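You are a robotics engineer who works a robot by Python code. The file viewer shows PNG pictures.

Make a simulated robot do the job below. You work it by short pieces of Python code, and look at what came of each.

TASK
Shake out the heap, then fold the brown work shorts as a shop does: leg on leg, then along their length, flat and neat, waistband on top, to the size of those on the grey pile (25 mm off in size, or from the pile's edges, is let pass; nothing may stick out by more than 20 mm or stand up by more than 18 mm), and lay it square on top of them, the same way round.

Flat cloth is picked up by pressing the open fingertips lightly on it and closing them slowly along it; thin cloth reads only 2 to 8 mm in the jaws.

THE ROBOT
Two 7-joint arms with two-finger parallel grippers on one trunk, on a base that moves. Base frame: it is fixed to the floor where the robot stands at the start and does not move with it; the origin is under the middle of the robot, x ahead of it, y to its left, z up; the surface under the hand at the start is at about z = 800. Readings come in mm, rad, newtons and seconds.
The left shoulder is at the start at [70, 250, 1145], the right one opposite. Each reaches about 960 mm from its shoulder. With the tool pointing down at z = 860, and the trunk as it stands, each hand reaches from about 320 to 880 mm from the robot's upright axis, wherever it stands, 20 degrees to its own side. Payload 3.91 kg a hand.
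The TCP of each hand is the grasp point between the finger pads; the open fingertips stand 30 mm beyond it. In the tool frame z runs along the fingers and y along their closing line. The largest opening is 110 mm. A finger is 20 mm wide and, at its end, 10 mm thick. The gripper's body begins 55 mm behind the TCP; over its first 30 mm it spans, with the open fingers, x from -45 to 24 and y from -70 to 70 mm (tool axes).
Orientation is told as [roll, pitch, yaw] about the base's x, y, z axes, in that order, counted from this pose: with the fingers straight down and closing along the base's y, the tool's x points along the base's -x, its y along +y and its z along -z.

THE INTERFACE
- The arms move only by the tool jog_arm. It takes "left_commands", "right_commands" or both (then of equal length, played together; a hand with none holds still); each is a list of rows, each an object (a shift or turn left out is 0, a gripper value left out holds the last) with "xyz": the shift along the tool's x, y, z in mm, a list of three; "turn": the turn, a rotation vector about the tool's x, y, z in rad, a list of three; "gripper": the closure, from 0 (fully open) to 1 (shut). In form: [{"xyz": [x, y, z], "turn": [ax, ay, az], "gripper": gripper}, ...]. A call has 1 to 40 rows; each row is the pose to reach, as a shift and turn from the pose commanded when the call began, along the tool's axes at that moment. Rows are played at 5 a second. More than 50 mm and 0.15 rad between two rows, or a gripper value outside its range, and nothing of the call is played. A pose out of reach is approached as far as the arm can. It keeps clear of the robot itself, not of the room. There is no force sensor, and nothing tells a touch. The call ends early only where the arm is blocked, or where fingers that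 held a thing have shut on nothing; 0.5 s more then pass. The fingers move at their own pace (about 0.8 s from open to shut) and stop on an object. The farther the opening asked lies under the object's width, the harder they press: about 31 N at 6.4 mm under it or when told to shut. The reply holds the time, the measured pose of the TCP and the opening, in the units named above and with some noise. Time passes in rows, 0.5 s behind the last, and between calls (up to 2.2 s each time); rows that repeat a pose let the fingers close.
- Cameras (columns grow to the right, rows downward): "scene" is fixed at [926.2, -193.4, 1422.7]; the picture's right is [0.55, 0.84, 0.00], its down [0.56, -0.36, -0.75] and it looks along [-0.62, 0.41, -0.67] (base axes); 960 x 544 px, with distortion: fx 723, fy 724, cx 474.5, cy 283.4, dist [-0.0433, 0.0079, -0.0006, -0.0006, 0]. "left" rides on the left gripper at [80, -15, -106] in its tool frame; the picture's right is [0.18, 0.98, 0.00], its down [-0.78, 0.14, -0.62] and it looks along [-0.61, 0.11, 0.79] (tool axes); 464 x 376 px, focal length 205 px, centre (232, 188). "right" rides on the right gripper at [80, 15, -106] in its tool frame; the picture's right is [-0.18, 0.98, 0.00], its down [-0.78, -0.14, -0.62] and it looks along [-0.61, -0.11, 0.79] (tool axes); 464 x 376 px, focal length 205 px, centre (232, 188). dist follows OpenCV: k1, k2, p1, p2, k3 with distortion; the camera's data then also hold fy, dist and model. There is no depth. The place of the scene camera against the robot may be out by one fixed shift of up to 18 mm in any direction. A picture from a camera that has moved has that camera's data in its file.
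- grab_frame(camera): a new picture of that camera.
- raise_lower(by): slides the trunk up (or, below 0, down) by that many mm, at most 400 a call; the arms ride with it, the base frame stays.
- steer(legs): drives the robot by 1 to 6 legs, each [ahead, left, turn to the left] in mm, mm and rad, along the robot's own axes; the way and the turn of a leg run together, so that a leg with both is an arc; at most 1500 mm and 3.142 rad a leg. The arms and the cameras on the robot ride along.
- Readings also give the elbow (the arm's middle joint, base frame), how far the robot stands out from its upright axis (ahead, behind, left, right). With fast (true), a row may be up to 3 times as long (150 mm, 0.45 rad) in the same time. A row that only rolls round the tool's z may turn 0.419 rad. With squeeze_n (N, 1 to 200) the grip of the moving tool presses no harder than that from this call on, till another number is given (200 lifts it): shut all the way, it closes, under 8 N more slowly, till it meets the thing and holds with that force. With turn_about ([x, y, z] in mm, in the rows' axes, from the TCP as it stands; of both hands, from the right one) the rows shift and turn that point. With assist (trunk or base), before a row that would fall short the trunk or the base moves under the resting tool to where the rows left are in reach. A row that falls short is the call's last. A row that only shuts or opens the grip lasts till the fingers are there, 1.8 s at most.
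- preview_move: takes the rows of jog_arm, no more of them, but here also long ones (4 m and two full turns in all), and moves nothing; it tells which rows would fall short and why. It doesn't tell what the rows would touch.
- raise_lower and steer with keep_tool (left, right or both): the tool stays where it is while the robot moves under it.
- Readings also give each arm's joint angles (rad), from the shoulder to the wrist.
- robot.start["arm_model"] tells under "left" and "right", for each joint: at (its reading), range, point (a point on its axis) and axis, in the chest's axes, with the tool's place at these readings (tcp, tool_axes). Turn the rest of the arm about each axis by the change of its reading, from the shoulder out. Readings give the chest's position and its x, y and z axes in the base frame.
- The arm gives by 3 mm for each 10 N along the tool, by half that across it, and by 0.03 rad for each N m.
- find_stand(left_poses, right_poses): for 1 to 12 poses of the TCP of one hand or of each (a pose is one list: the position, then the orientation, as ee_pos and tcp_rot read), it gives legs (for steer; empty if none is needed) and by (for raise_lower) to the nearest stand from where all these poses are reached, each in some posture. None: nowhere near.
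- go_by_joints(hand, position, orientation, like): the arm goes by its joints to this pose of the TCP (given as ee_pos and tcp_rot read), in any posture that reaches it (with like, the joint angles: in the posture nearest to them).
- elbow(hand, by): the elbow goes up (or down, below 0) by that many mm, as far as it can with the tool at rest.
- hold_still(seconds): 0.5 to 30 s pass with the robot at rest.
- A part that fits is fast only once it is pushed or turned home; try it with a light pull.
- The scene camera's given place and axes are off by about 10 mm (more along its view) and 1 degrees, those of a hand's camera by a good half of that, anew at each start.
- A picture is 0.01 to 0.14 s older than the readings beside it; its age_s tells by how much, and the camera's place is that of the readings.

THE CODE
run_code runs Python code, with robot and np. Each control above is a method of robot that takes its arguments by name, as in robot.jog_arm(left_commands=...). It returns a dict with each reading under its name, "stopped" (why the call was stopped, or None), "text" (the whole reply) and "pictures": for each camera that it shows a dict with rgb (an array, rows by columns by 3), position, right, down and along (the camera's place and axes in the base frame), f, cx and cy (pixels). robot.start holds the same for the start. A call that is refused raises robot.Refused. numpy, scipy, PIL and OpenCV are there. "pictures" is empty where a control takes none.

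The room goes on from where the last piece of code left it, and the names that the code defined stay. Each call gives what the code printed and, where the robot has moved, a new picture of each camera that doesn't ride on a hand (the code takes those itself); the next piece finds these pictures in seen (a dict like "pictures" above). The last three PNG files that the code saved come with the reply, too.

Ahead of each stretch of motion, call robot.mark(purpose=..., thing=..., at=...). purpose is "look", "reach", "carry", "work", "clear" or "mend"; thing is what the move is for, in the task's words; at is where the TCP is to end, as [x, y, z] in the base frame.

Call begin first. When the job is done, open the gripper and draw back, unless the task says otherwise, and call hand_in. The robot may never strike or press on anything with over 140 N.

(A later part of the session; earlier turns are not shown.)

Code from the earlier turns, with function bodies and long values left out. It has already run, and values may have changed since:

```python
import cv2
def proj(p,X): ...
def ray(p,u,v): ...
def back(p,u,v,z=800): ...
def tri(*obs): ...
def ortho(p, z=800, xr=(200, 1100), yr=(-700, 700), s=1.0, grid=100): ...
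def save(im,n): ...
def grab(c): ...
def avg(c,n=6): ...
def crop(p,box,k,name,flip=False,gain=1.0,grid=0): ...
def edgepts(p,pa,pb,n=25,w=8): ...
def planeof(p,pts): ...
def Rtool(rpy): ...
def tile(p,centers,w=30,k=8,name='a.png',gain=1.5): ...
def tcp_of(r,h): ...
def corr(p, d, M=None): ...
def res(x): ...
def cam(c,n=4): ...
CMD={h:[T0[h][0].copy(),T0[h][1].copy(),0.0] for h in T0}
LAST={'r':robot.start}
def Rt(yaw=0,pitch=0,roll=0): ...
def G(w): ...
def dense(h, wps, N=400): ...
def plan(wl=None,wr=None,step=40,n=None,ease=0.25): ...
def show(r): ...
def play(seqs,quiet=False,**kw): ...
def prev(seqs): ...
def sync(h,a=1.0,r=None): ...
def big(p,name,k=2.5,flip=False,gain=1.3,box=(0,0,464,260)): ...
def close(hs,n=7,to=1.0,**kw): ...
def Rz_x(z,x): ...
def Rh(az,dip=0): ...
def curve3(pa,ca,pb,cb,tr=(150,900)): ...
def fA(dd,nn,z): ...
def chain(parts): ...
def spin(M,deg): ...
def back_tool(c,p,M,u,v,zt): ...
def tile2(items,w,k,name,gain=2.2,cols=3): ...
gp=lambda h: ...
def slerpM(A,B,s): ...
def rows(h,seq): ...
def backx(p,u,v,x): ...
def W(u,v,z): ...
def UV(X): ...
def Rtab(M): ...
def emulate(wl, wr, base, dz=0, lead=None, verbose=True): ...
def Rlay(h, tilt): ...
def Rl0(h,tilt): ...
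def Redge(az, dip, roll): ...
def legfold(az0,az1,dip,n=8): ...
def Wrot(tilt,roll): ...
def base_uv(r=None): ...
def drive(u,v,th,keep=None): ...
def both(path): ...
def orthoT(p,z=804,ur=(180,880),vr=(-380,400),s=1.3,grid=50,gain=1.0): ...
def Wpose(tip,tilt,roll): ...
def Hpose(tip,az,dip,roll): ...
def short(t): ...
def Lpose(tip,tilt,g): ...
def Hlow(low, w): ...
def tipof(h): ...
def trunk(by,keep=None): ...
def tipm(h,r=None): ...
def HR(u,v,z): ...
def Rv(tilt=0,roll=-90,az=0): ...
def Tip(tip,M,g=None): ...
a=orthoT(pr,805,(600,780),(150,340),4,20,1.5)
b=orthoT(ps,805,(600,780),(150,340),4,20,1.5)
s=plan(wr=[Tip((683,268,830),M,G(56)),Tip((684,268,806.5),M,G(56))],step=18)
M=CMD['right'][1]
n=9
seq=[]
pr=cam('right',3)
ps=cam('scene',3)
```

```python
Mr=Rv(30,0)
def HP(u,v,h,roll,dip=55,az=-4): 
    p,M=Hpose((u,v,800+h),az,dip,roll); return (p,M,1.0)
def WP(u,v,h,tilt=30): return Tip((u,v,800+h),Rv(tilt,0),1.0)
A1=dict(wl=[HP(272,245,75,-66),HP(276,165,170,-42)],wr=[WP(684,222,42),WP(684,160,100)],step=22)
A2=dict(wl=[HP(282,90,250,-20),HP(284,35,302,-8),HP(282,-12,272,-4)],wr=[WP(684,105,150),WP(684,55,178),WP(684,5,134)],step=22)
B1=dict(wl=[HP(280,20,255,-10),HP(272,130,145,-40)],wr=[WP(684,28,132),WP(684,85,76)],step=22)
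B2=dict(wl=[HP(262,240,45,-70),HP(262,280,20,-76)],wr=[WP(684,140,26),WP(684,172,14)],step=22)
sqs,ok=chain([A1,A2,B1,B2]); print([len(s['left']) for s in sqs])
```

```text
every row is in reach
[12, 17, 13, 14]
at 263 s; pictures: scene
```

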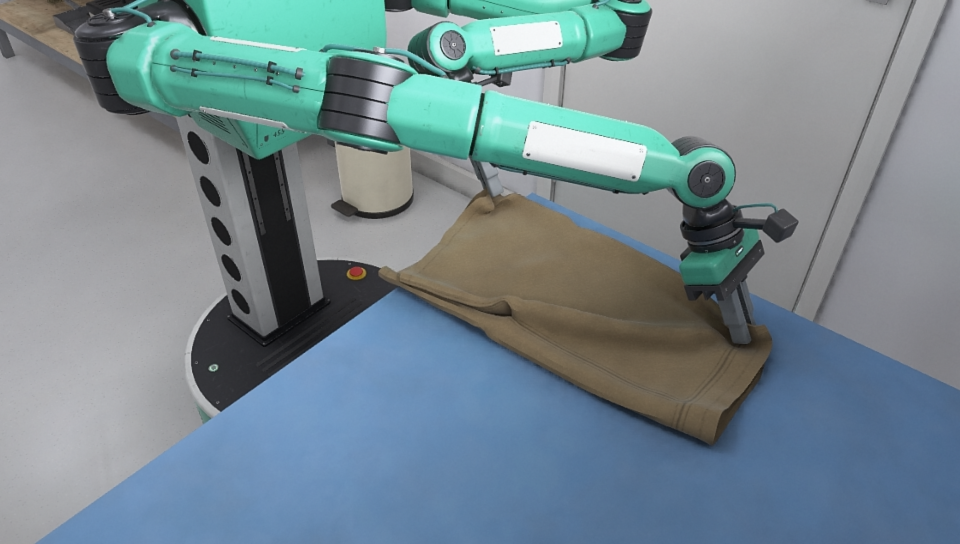

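```python
robot.mark(purpose="mend",thing="leg-on-leg fold of the brown work shorts",at=[float(x) for x in WP(684,5,134)[0]])
r=play(sqs[0]); print(tipm('left'),tipm('right'))
ps=cam('scene',3); pl=cam('left',3); pr=cam('right',3)
save(np.hstack([cv2.resize(pl['rgb'],None,fx=2,fy=2,interpolation=cv2.INTER_CUBIC),cv2.resize(pr['rgb'],None,fx=2,fy=2,interpolation=cv2.INTER_CUBIC)]),'h.png')
```

```text
left [202.5 230.2 993.6] [  24.7   25.  -120.2] w 2.8 err [ 0.6 -1.9 -1. ] [-0.001  0.008 -0.   ] q [ 1.89  0.22 -1.47  2.11 -1.8   1.71  2.52]
right [597.7 339.5 925.9] [   0.2   30.  -163.8] w 8.1 err [ 0.3 -1.5 -0.1] [-0.002 -0.001 -0.003] q [ 1.87  0.05 -2.1   0.79 -1.35  1.03  0.74]
t 265.5 stopped None chest [-242.2, 147.2, 1023.1]
[275.867 163.077 968.893] [683.895 158.315 899.925]
at 267 s; pictures: scene, h.png
```

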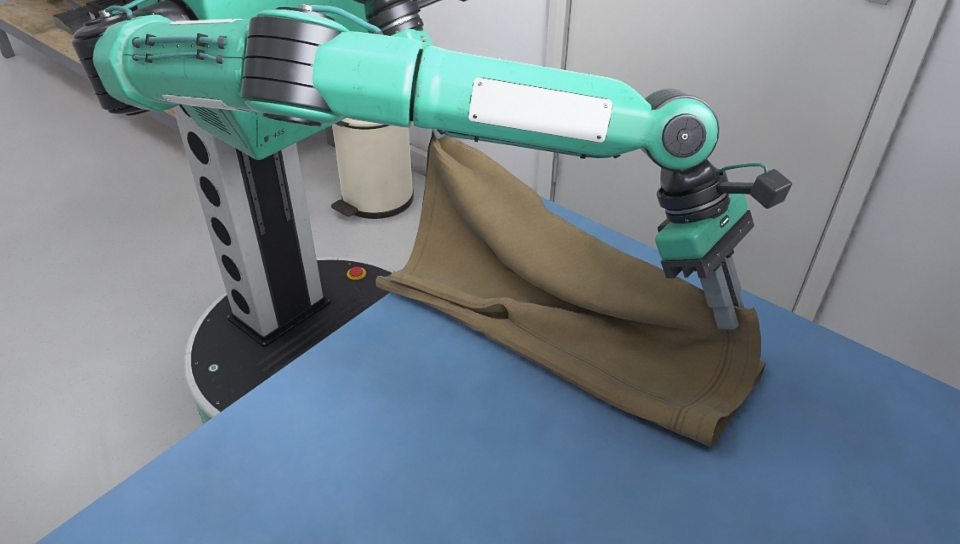

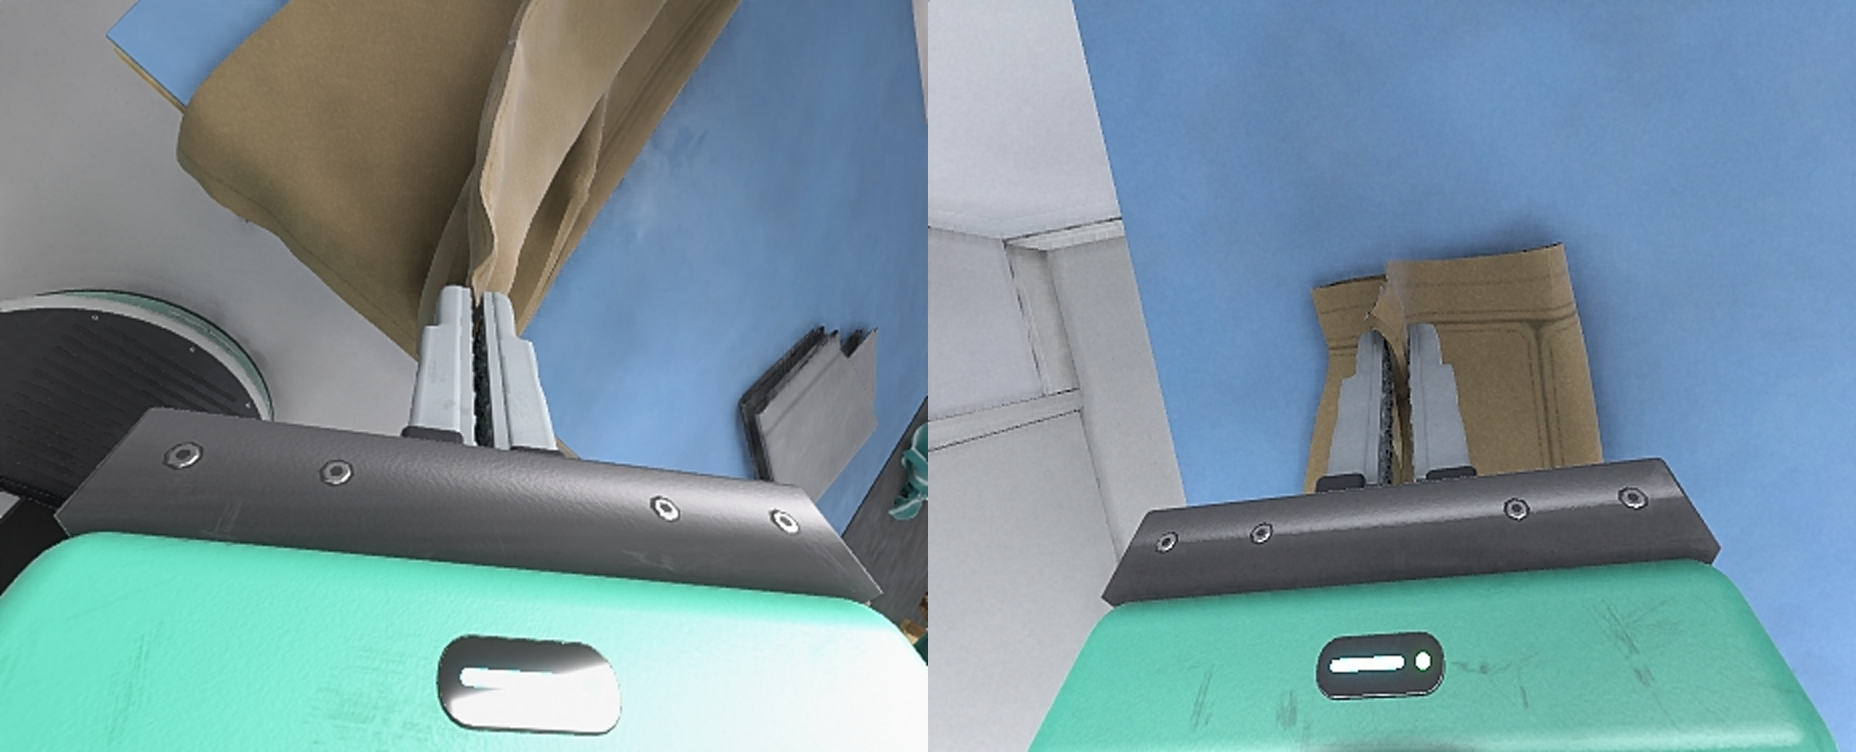

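```python
A2=dict(wl=[HP(274,90,250,-20),HP(275,35,302,-8),HP(274,-8,276,-4)],wr=[WP(684,105,150),WP(684,55,178),WP(684,10,140)],step=22)
r=play(plan(**A2)); print(tipm('left'),tipm('right'))
ps=cam('scene',3); pl=cam('left',3); pr=cam('right',3)
save(np.hstack([cv2.resize(pl['rgb'],None,fx=2,fy=2,interpolation=cv2.INTER_CUBIC),cv2.resize(pr['rgb'],None,fx=2,fy=2,interpolation=cv2.INTER_CUBIC)]),'h.png')
crop(ps,(340,120,820,500),2.5,'c.png',gain=1.4)
```

```text
left [ 249.3   63.5 1099.5] [   2.5   34.7 -163. ] w 2.8 err [ 0.8 -1.9 -1.1] [ 0.003  0.005 -0.   ] q [ 2.13 -0.19 -1.43  1.54 -1.63  1.68  1.73]
right [638.9 195.9 966.1] [   0.1   30.  -163.9] w 8.1 err [-0.5 -1.2  0.1] [-0.002 -0.001 -0.003] q [ 1.95  0.32 -2.1   0.94 -1.33  1.03  0.59]
t 271.2 stopped None chest [-242.1, 146.1, 1023.3]
[ 274.168  -10.002 1074.849] [683.208   8.938 940.125]
at 272 s; pictures: scene, h.png, c.png
```

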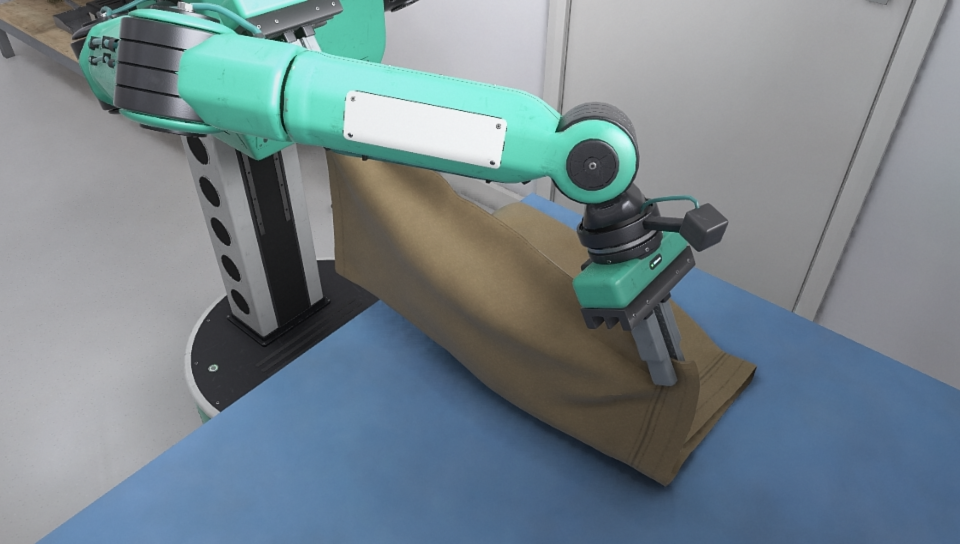

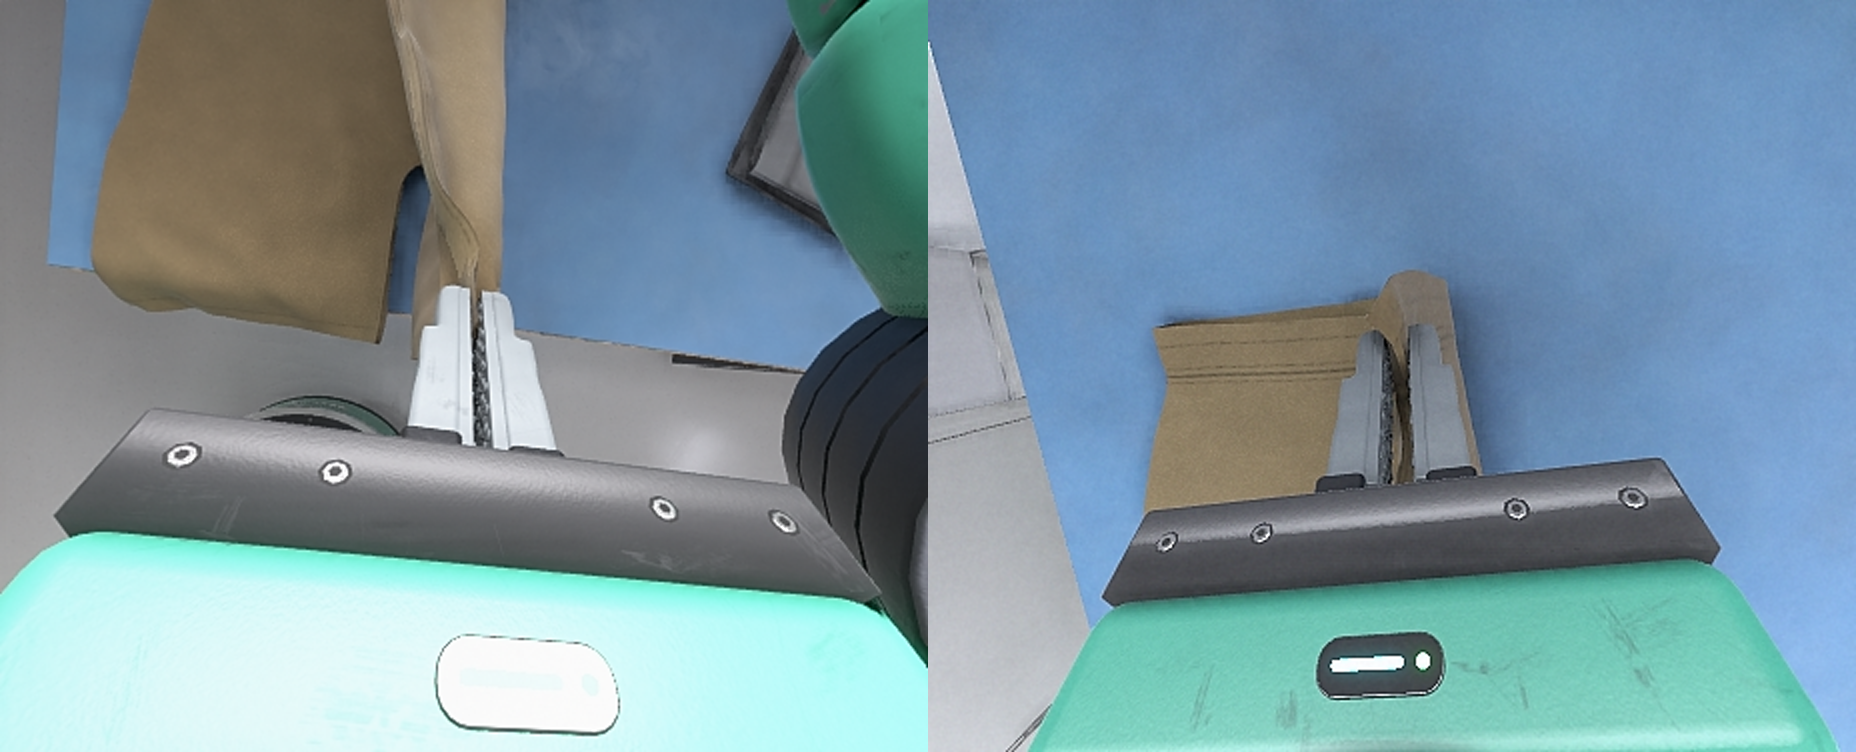

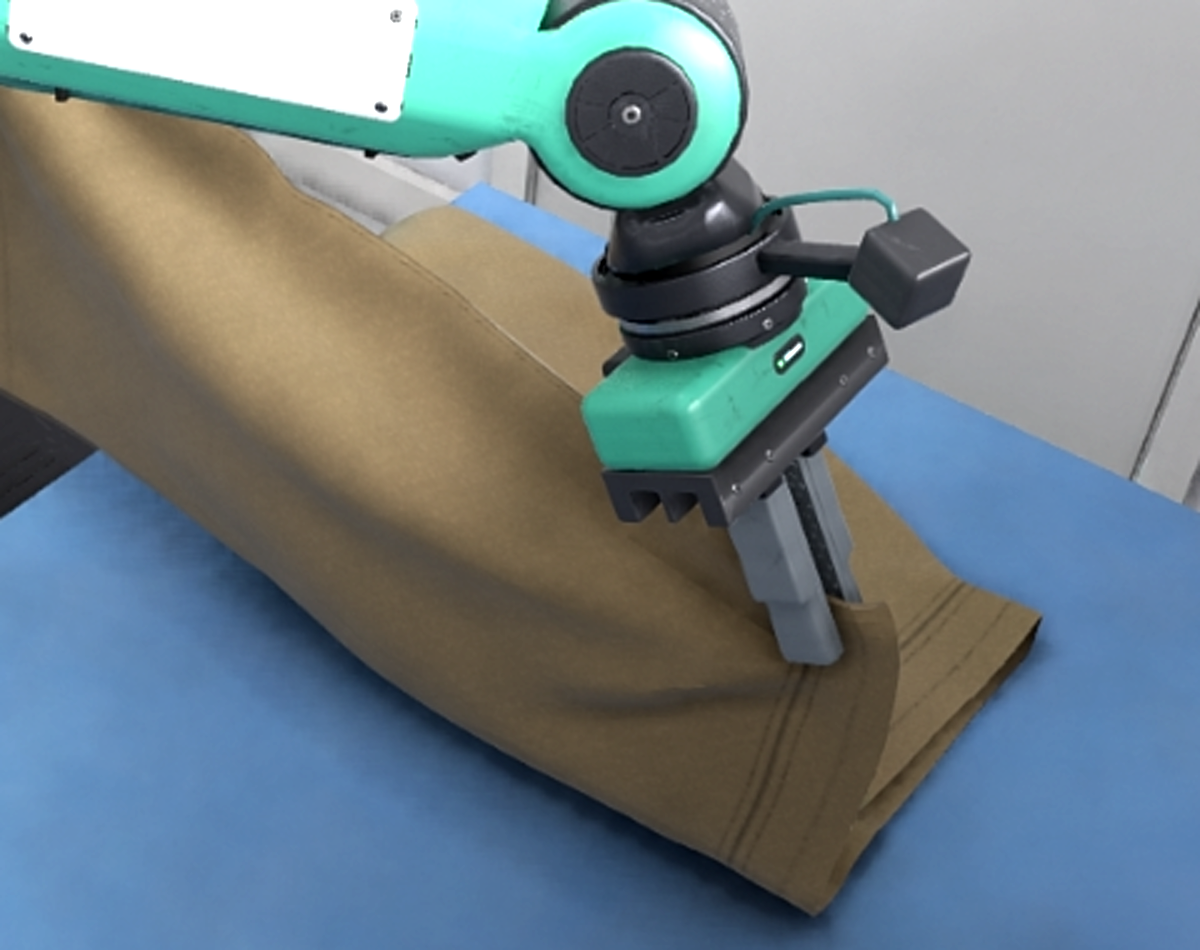

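```python
a=orthoT(pl,804,(200,780),(-80,360),1.6,50,1.4); b=orthoT(pr,804,(200,780),(-80,360),1.6,50,1.4); c=orthoT(ps,804,(200,780),(-80,360),1.6,50,1.4)
save(np.hstack([a,b,c]),'o.png')
```

```text
at 272 s; pictures: none, as the robot has not moved
```

View o.png

```text
The path o.png is not an absolute path, it should start with `/`. Maybe you meant /o.png?
```

```python
import os; print(os.getcwd())
save(np.ascontiguousarray(np.hstack([a,b])),'o2.png'); save(c,'o3.png')
```

```text
/workdir/runs/start0
at 272 s; pictures: o2.png, o3.png
```

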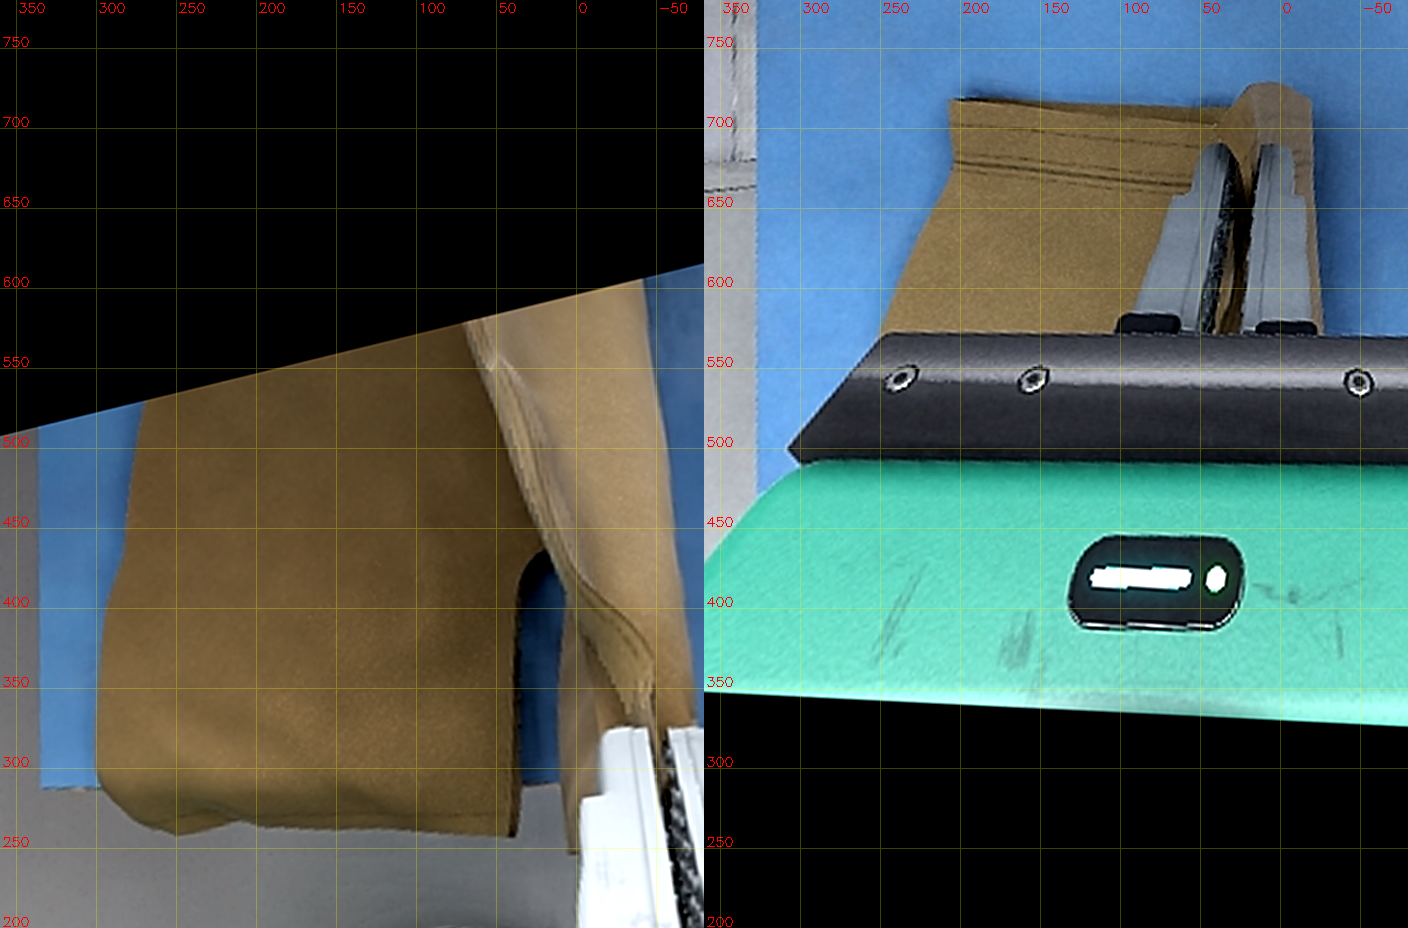

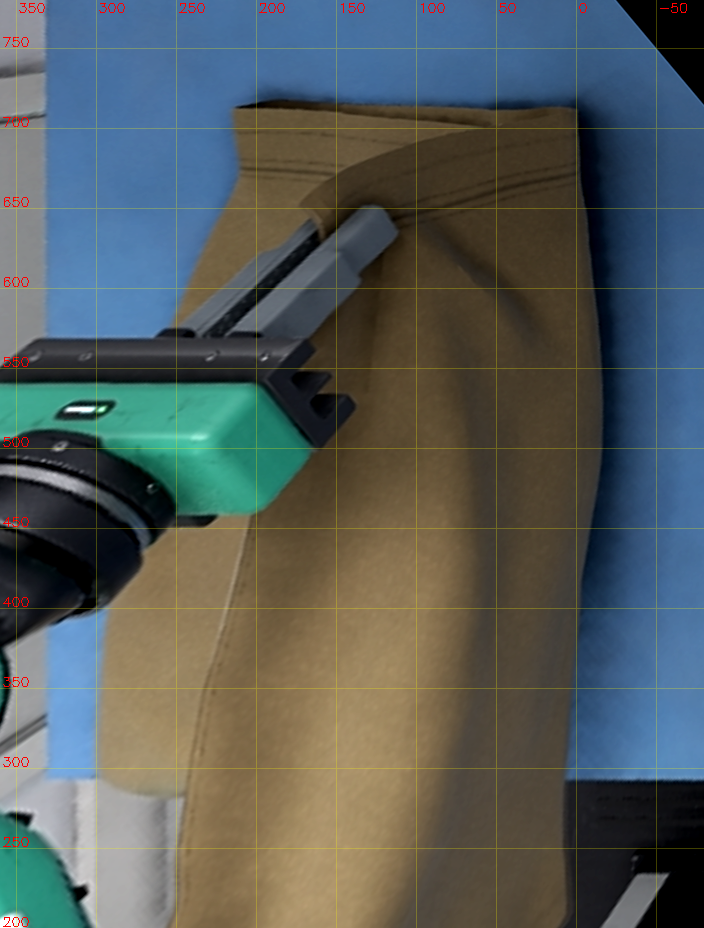

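```python
robot.mark(purpose="work",thing="brown work shorts, leg on leg",at=[float(x) for x in WP(681,167,14)[0]])
B1=dict(wl=[HP(268,28,268,-10),HP(262,140,152,-40)],wr=[WP(683,24,134),WP(682,82,76)],step=18)
r=play(plan(**B1)); print(tipm('left'),tipm('right'),np.linalg.norm(tipm('left')-tipm('right')))
ps=cam('scene',3); pl=cam('left',3); pr=cam('right',3)
save(np.hstack([cv2.resize(pl['rgb'],None,fx=2,fy=2,interpolation=cv2.INTER_CUBIC),cv2.resize(pr['rgb'],None,fx=2,fy=2,interpolation=cv2.INTER_CUBIC)]),'h.png')
crop(ps,(340,120,820,500),2.5,'c.png',gain=1.4)
```

```text
left [195.6 203.1 975.4] [  23.6   26.1 -122.4] w 2.8 err [ 0.1 -1.  -1.2] [ 0.006  0.008 -0.001] q [ 1.94  0.15 -1.55  2.1  -1.79  1.64  2.57]
right [616.9 265.  902. ] [   0.1   30.  -163.8] w 8.1 err [-0.4 -0.6  0. ] [-0.002 -0.001 -0.002] q [ 1.87  0.21 -2.13  0.94 -1.39  0.96  0.74]
t 276.3 stopped None chest [-242.1, 146.6, 1023.2]
[261.697 139.135 950.719] [681.451  81.45  876.025] 430.2330718104205
at 276 s; pictures: scene, h.png, c.png
```

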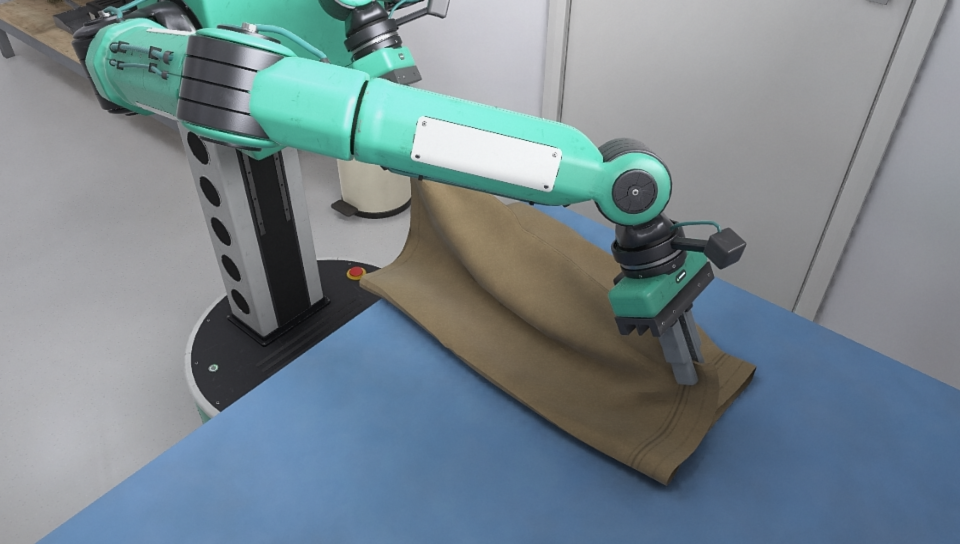

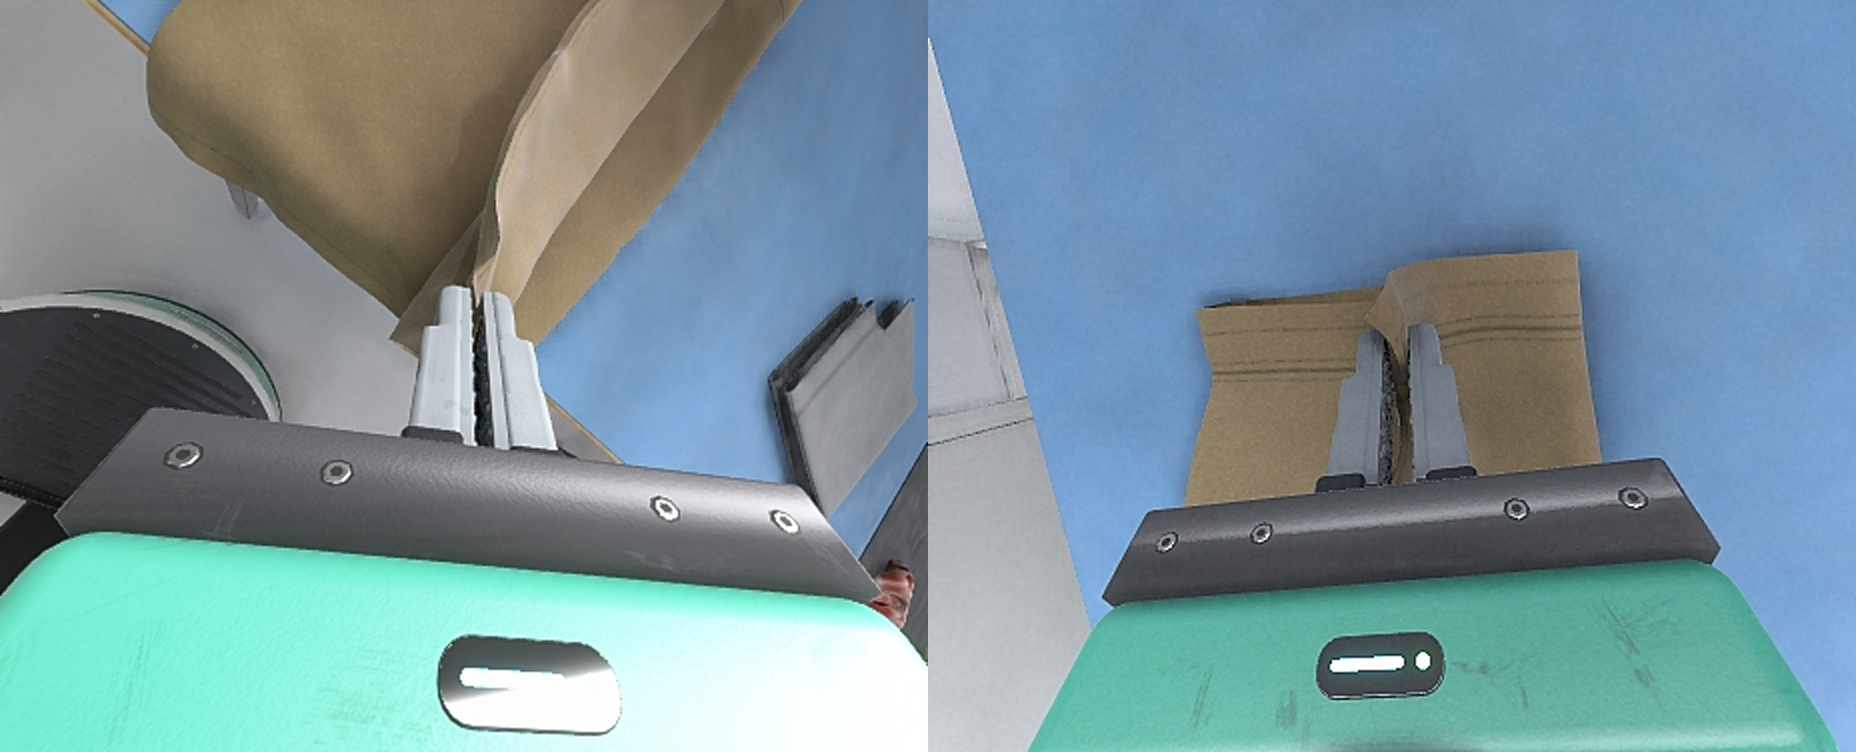

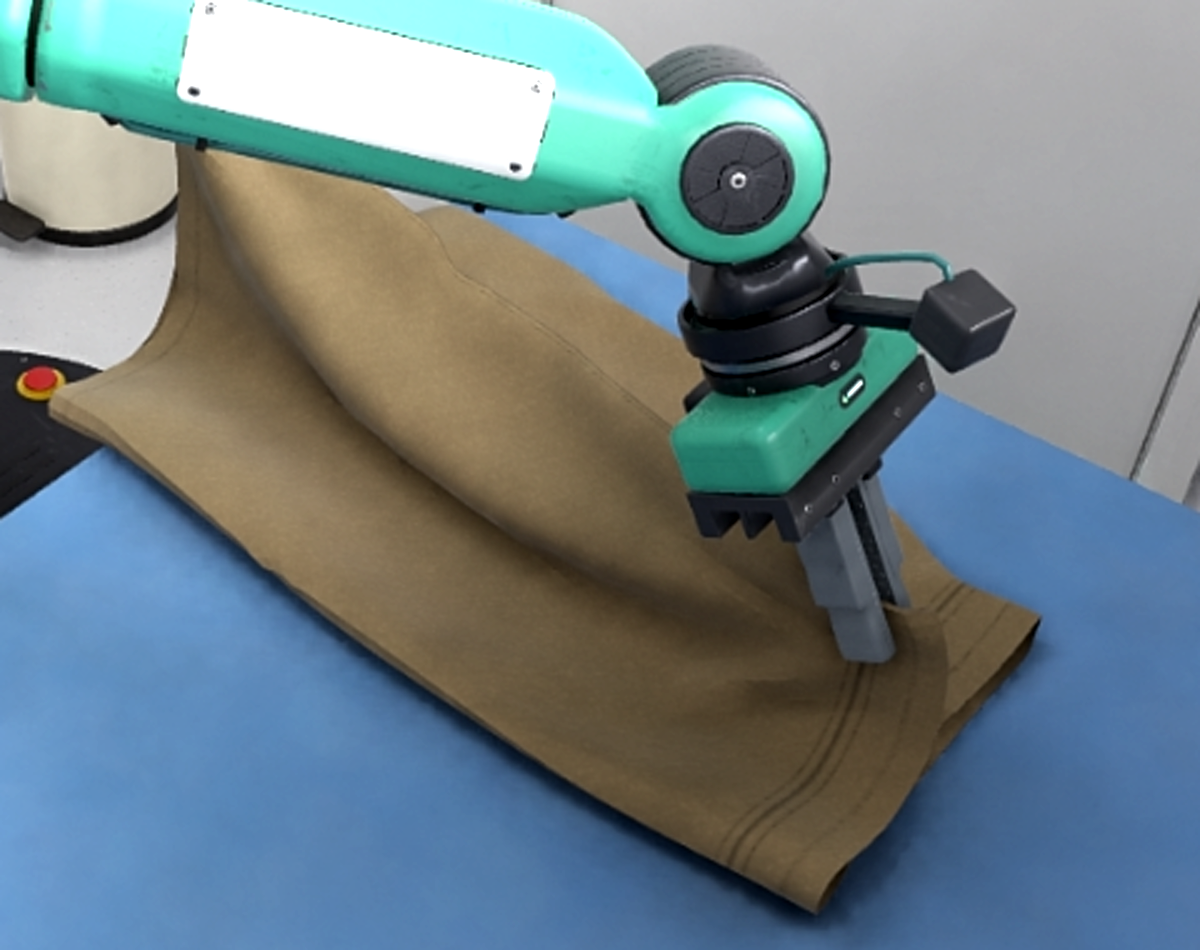

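```python
B2=dict(wl=[HP(257,186,160,-50)],wr=[WP(681,110,96)],step=10)
r=play(plan(**B2)); print(tipm('left'),tipm('right'),np.linalg.norm(tipm('left')-tipm('right')))
ps=cam('scene',3); pl=cam('left',3); pr=cam('right',3)
save(np.hstack([cv2.resize(pl['rgb'],None,fx=2,fy=2,interpolation=cv2.INTER_CUBIC),cv2.resize(pr['rgb'],None,fx=2,fy=2,interpolation=cv2.INTER_CUBIC)]),'h.png')
crop(ps,(340,120,820,500),2.5,'c.png',gain=1.4)
save(orthoT(ps,806,(200,780),(-80,360),1.6,50,1.4),'o3.png')
```

```text
left [177.7 245.7 983.5] [  28.    21.9 -112.7] w 2.8 err [-0.1 -1.2 -1.1] [ 0.005  0.001 -0.007] q [ 1.95  0.27 -1.52  2.2  -1.78  1.66  2.72]
right [608.8 291.1 921.7] [   0.2   30.  -163.8] w 8.1 err [ 0.3 -1.1 -0.3] [-0.002 -0.001 -0.003] q [ 1.89  0.16 -2.11  0.9  -1.37  1.    0.74]
t 279.0 stopped None chest [-242.2, 147.0, 1022.5]
[256.592 184.879 958.925] [680.989 108.744 895.725] 435.7791428853018
at 279 s; pictures: scene, h.png, c.png, o3.png
```

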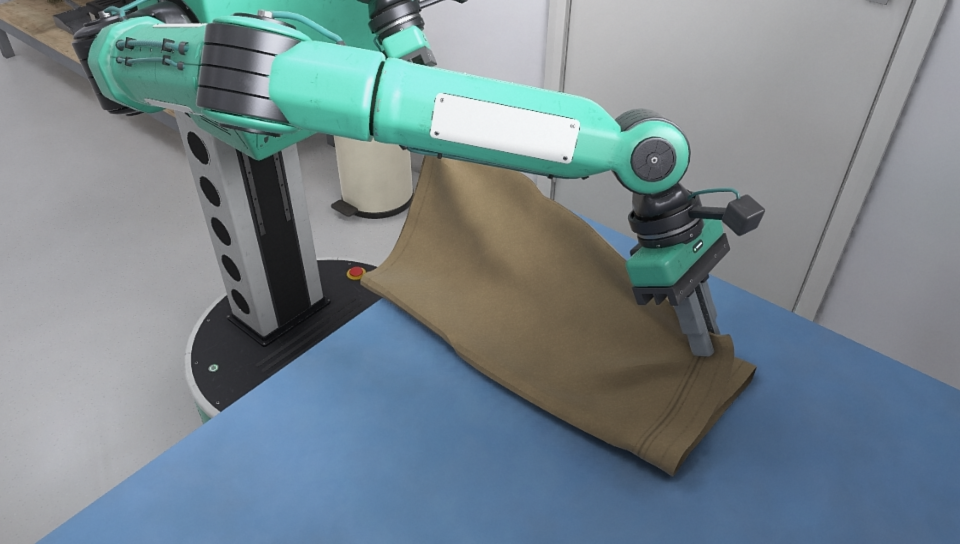

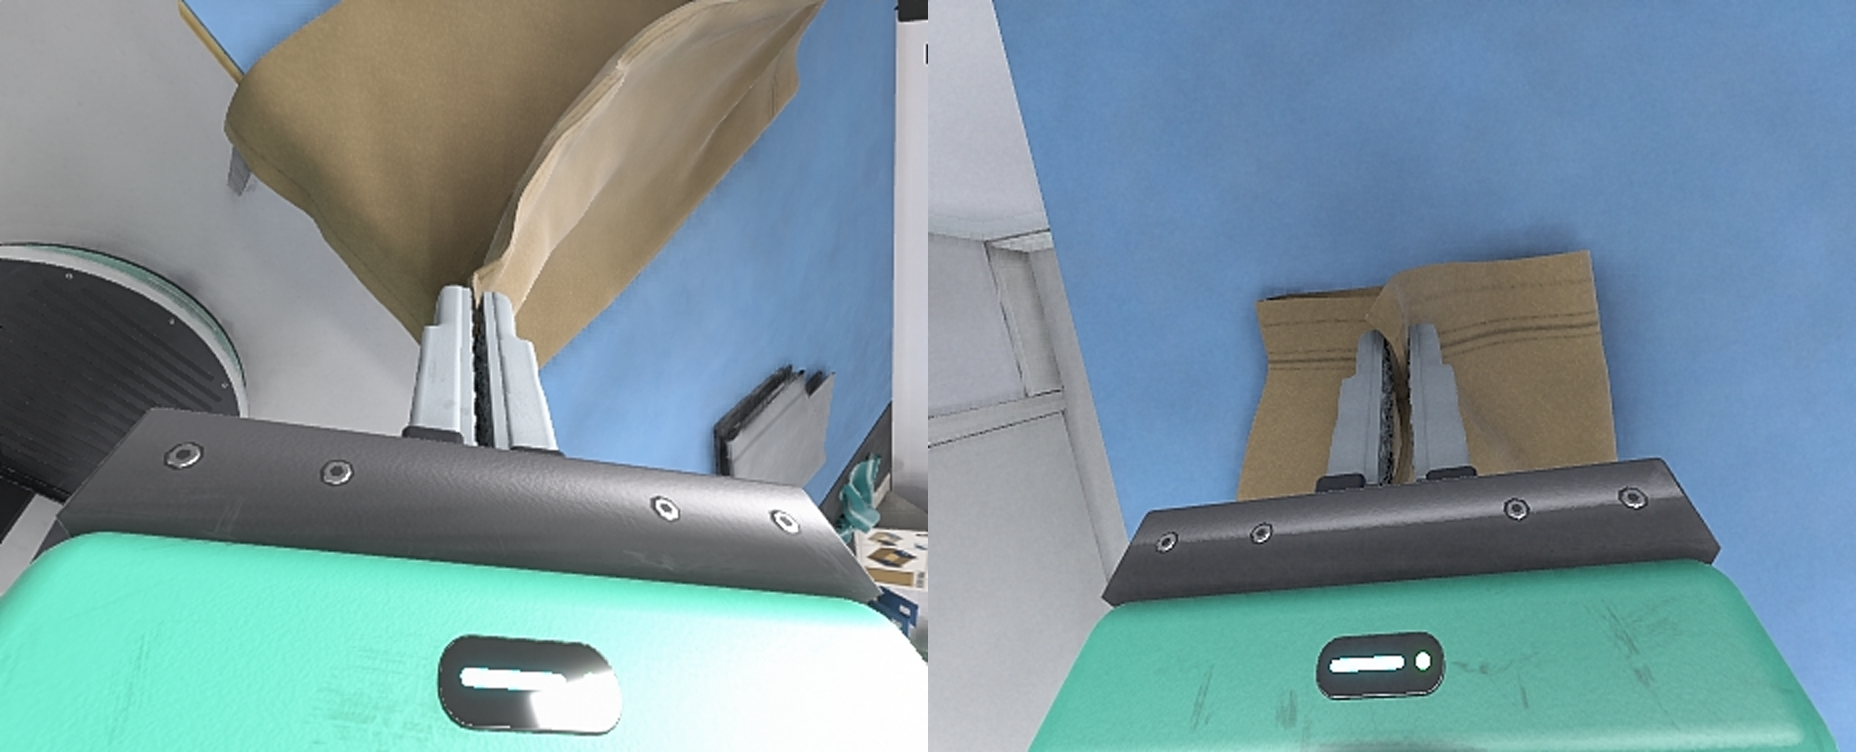

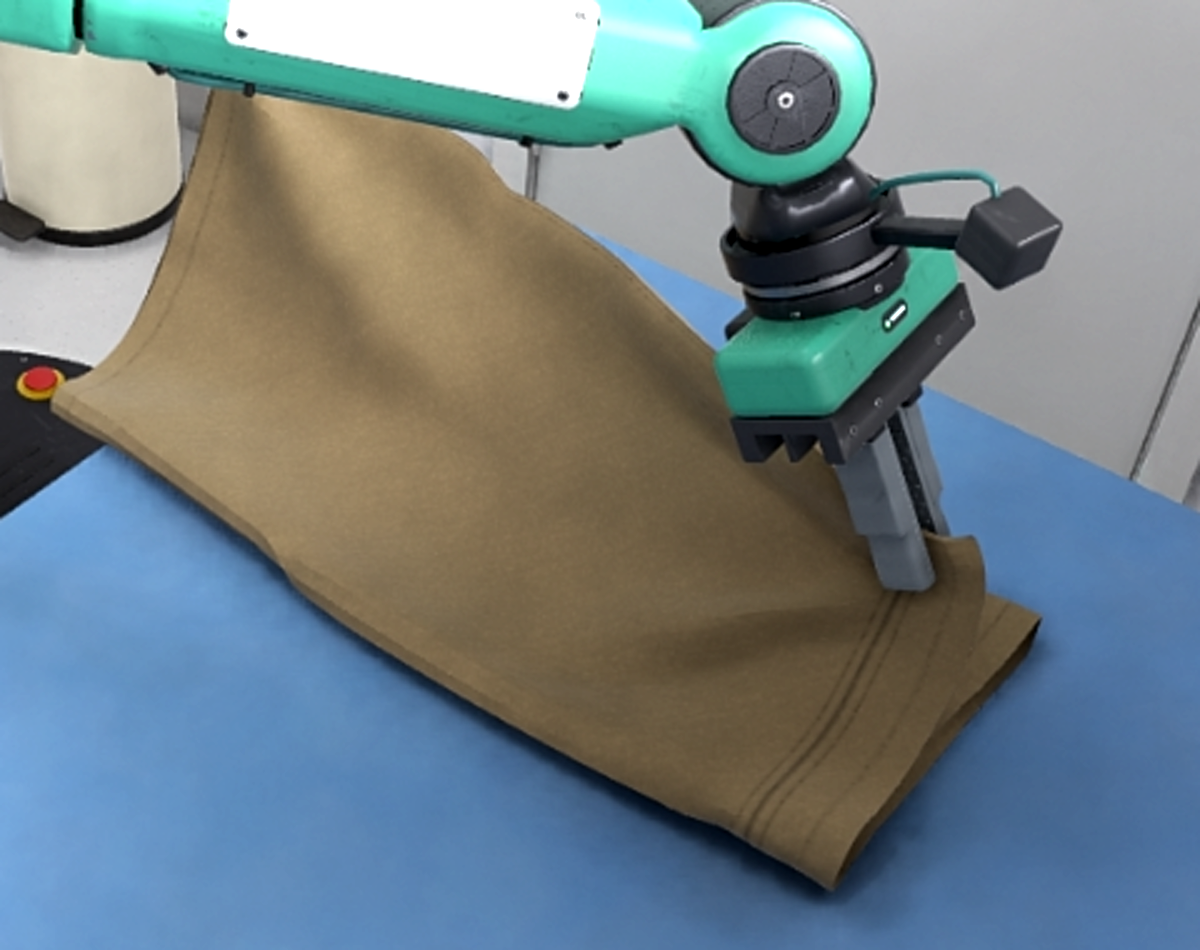

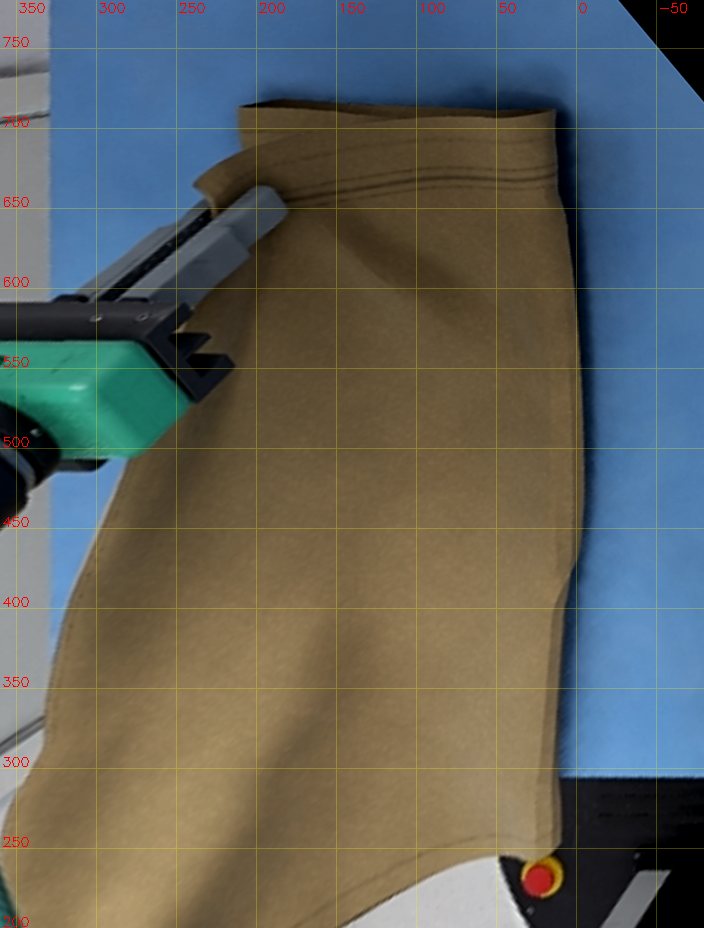

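```python
ps=cam('scene',8)
crop(ps,(430,320,720,490),5,'c.png',gain=2.2)
a=orthoT(cam('right',4),810,(560,760),(-40,240),4,20,1.8); save(a,'o2.png')
```

```text
at 279 s; pictures: c.png, o2.png
```

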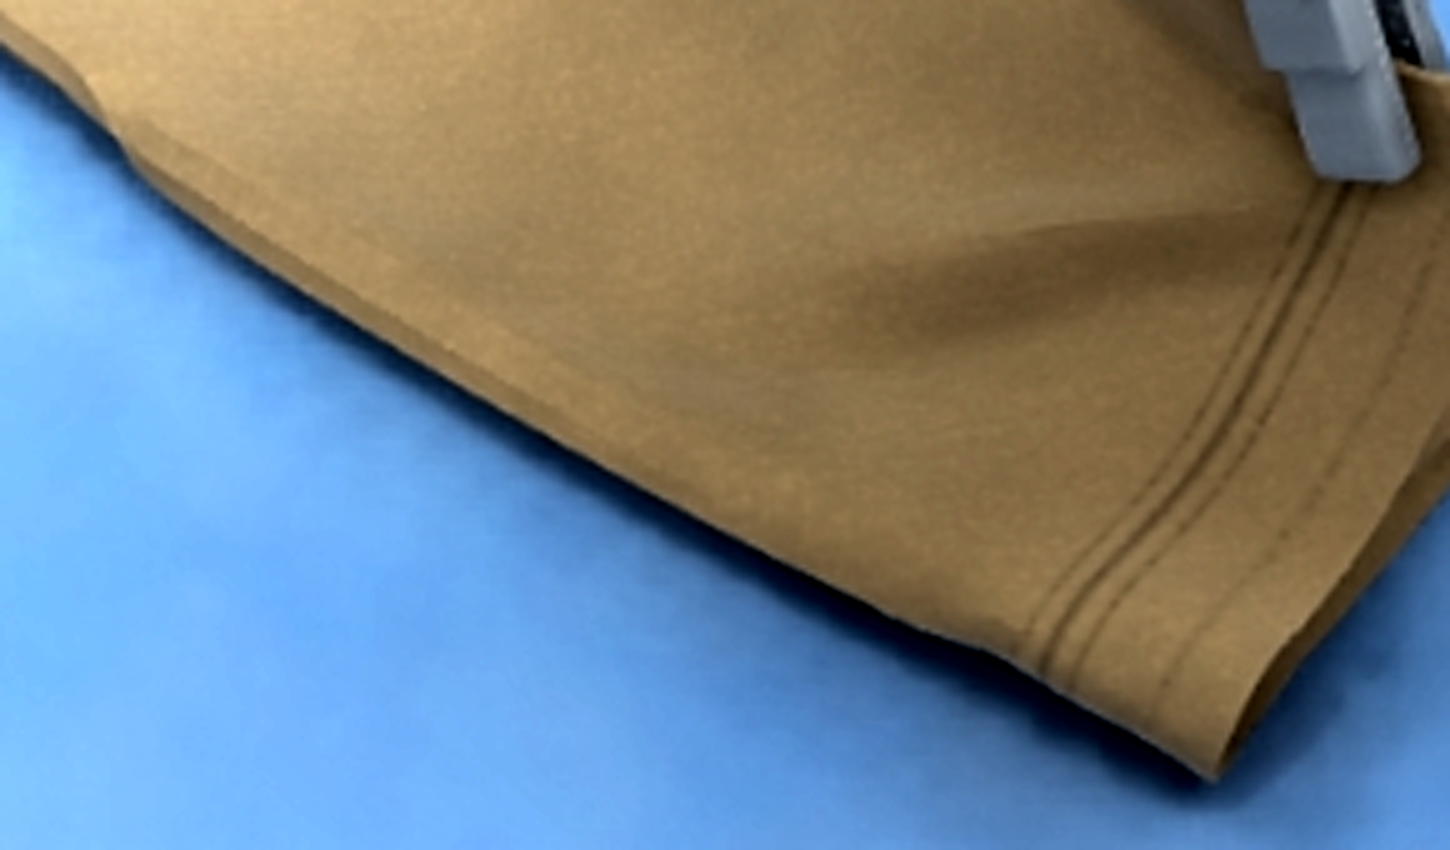

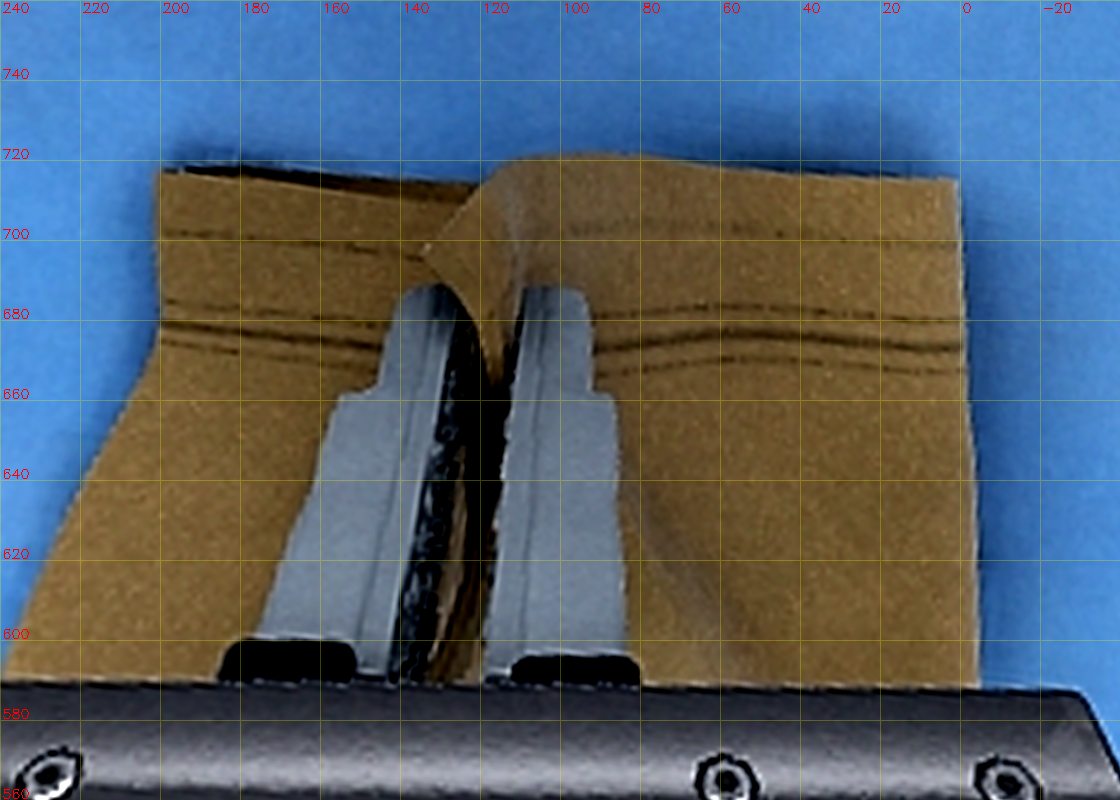

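```python
def look(z=806,ur=(200,780),vr=(-80,360)):
    global ps,pl,pr
    ps=cam('scene',4); pl=cam('left',3); pr=cam('right',3)
    save(np.hstack([cv2.resize(pl['rgb'],None,fx=2,fy=2,interpolation=cv2.INTER_CUBIC),cv2.resize(pr['rgb'],None,fx=2,fy=2,interpolation=cv2.INTER_CUBIC)]),'h.png')
    save(np.hstack([orthoT(q,z,ur,vr,1.5,50,1.4) for q in (pl,pr,ps)]),'o3.png')
B2=dict(wl=[HP(257,216,156,-54)],wr=[WP(681,128,93)],step=9)
r=play(plan(**B2)); print(tipm('left'),tipm('right'),np.linalg.norm(tipm('left')-tipm('right')))
look()
```

```text
left [169.9 273.4 979.9] [  29.2   20.2 -108.9] w 2.8 err [ 0.5 -2.3 -0.7] [ 0.011  0.003 -0.005] q [ 1.94  0.34 -1.52  2.26 -1.78  1.66  2.77]
right [603.8 308.3 918.5] [   0.2   30.  -163.8] w 8.1 err [ 0.3 -1.2 -0.5] [-0.002 -0.001 -0.003] q [ 1.88  0.12 -2.1   0.87 -1.38  1.    0.76]
t 281.4 stopped None chest [-242.3, 147.2, 1022.5]
[256.867 213.819 955.318] [681.008 126.656 892.525] 437.534376555688
at 282 s; pictures: scene, h.png, o3.png
```

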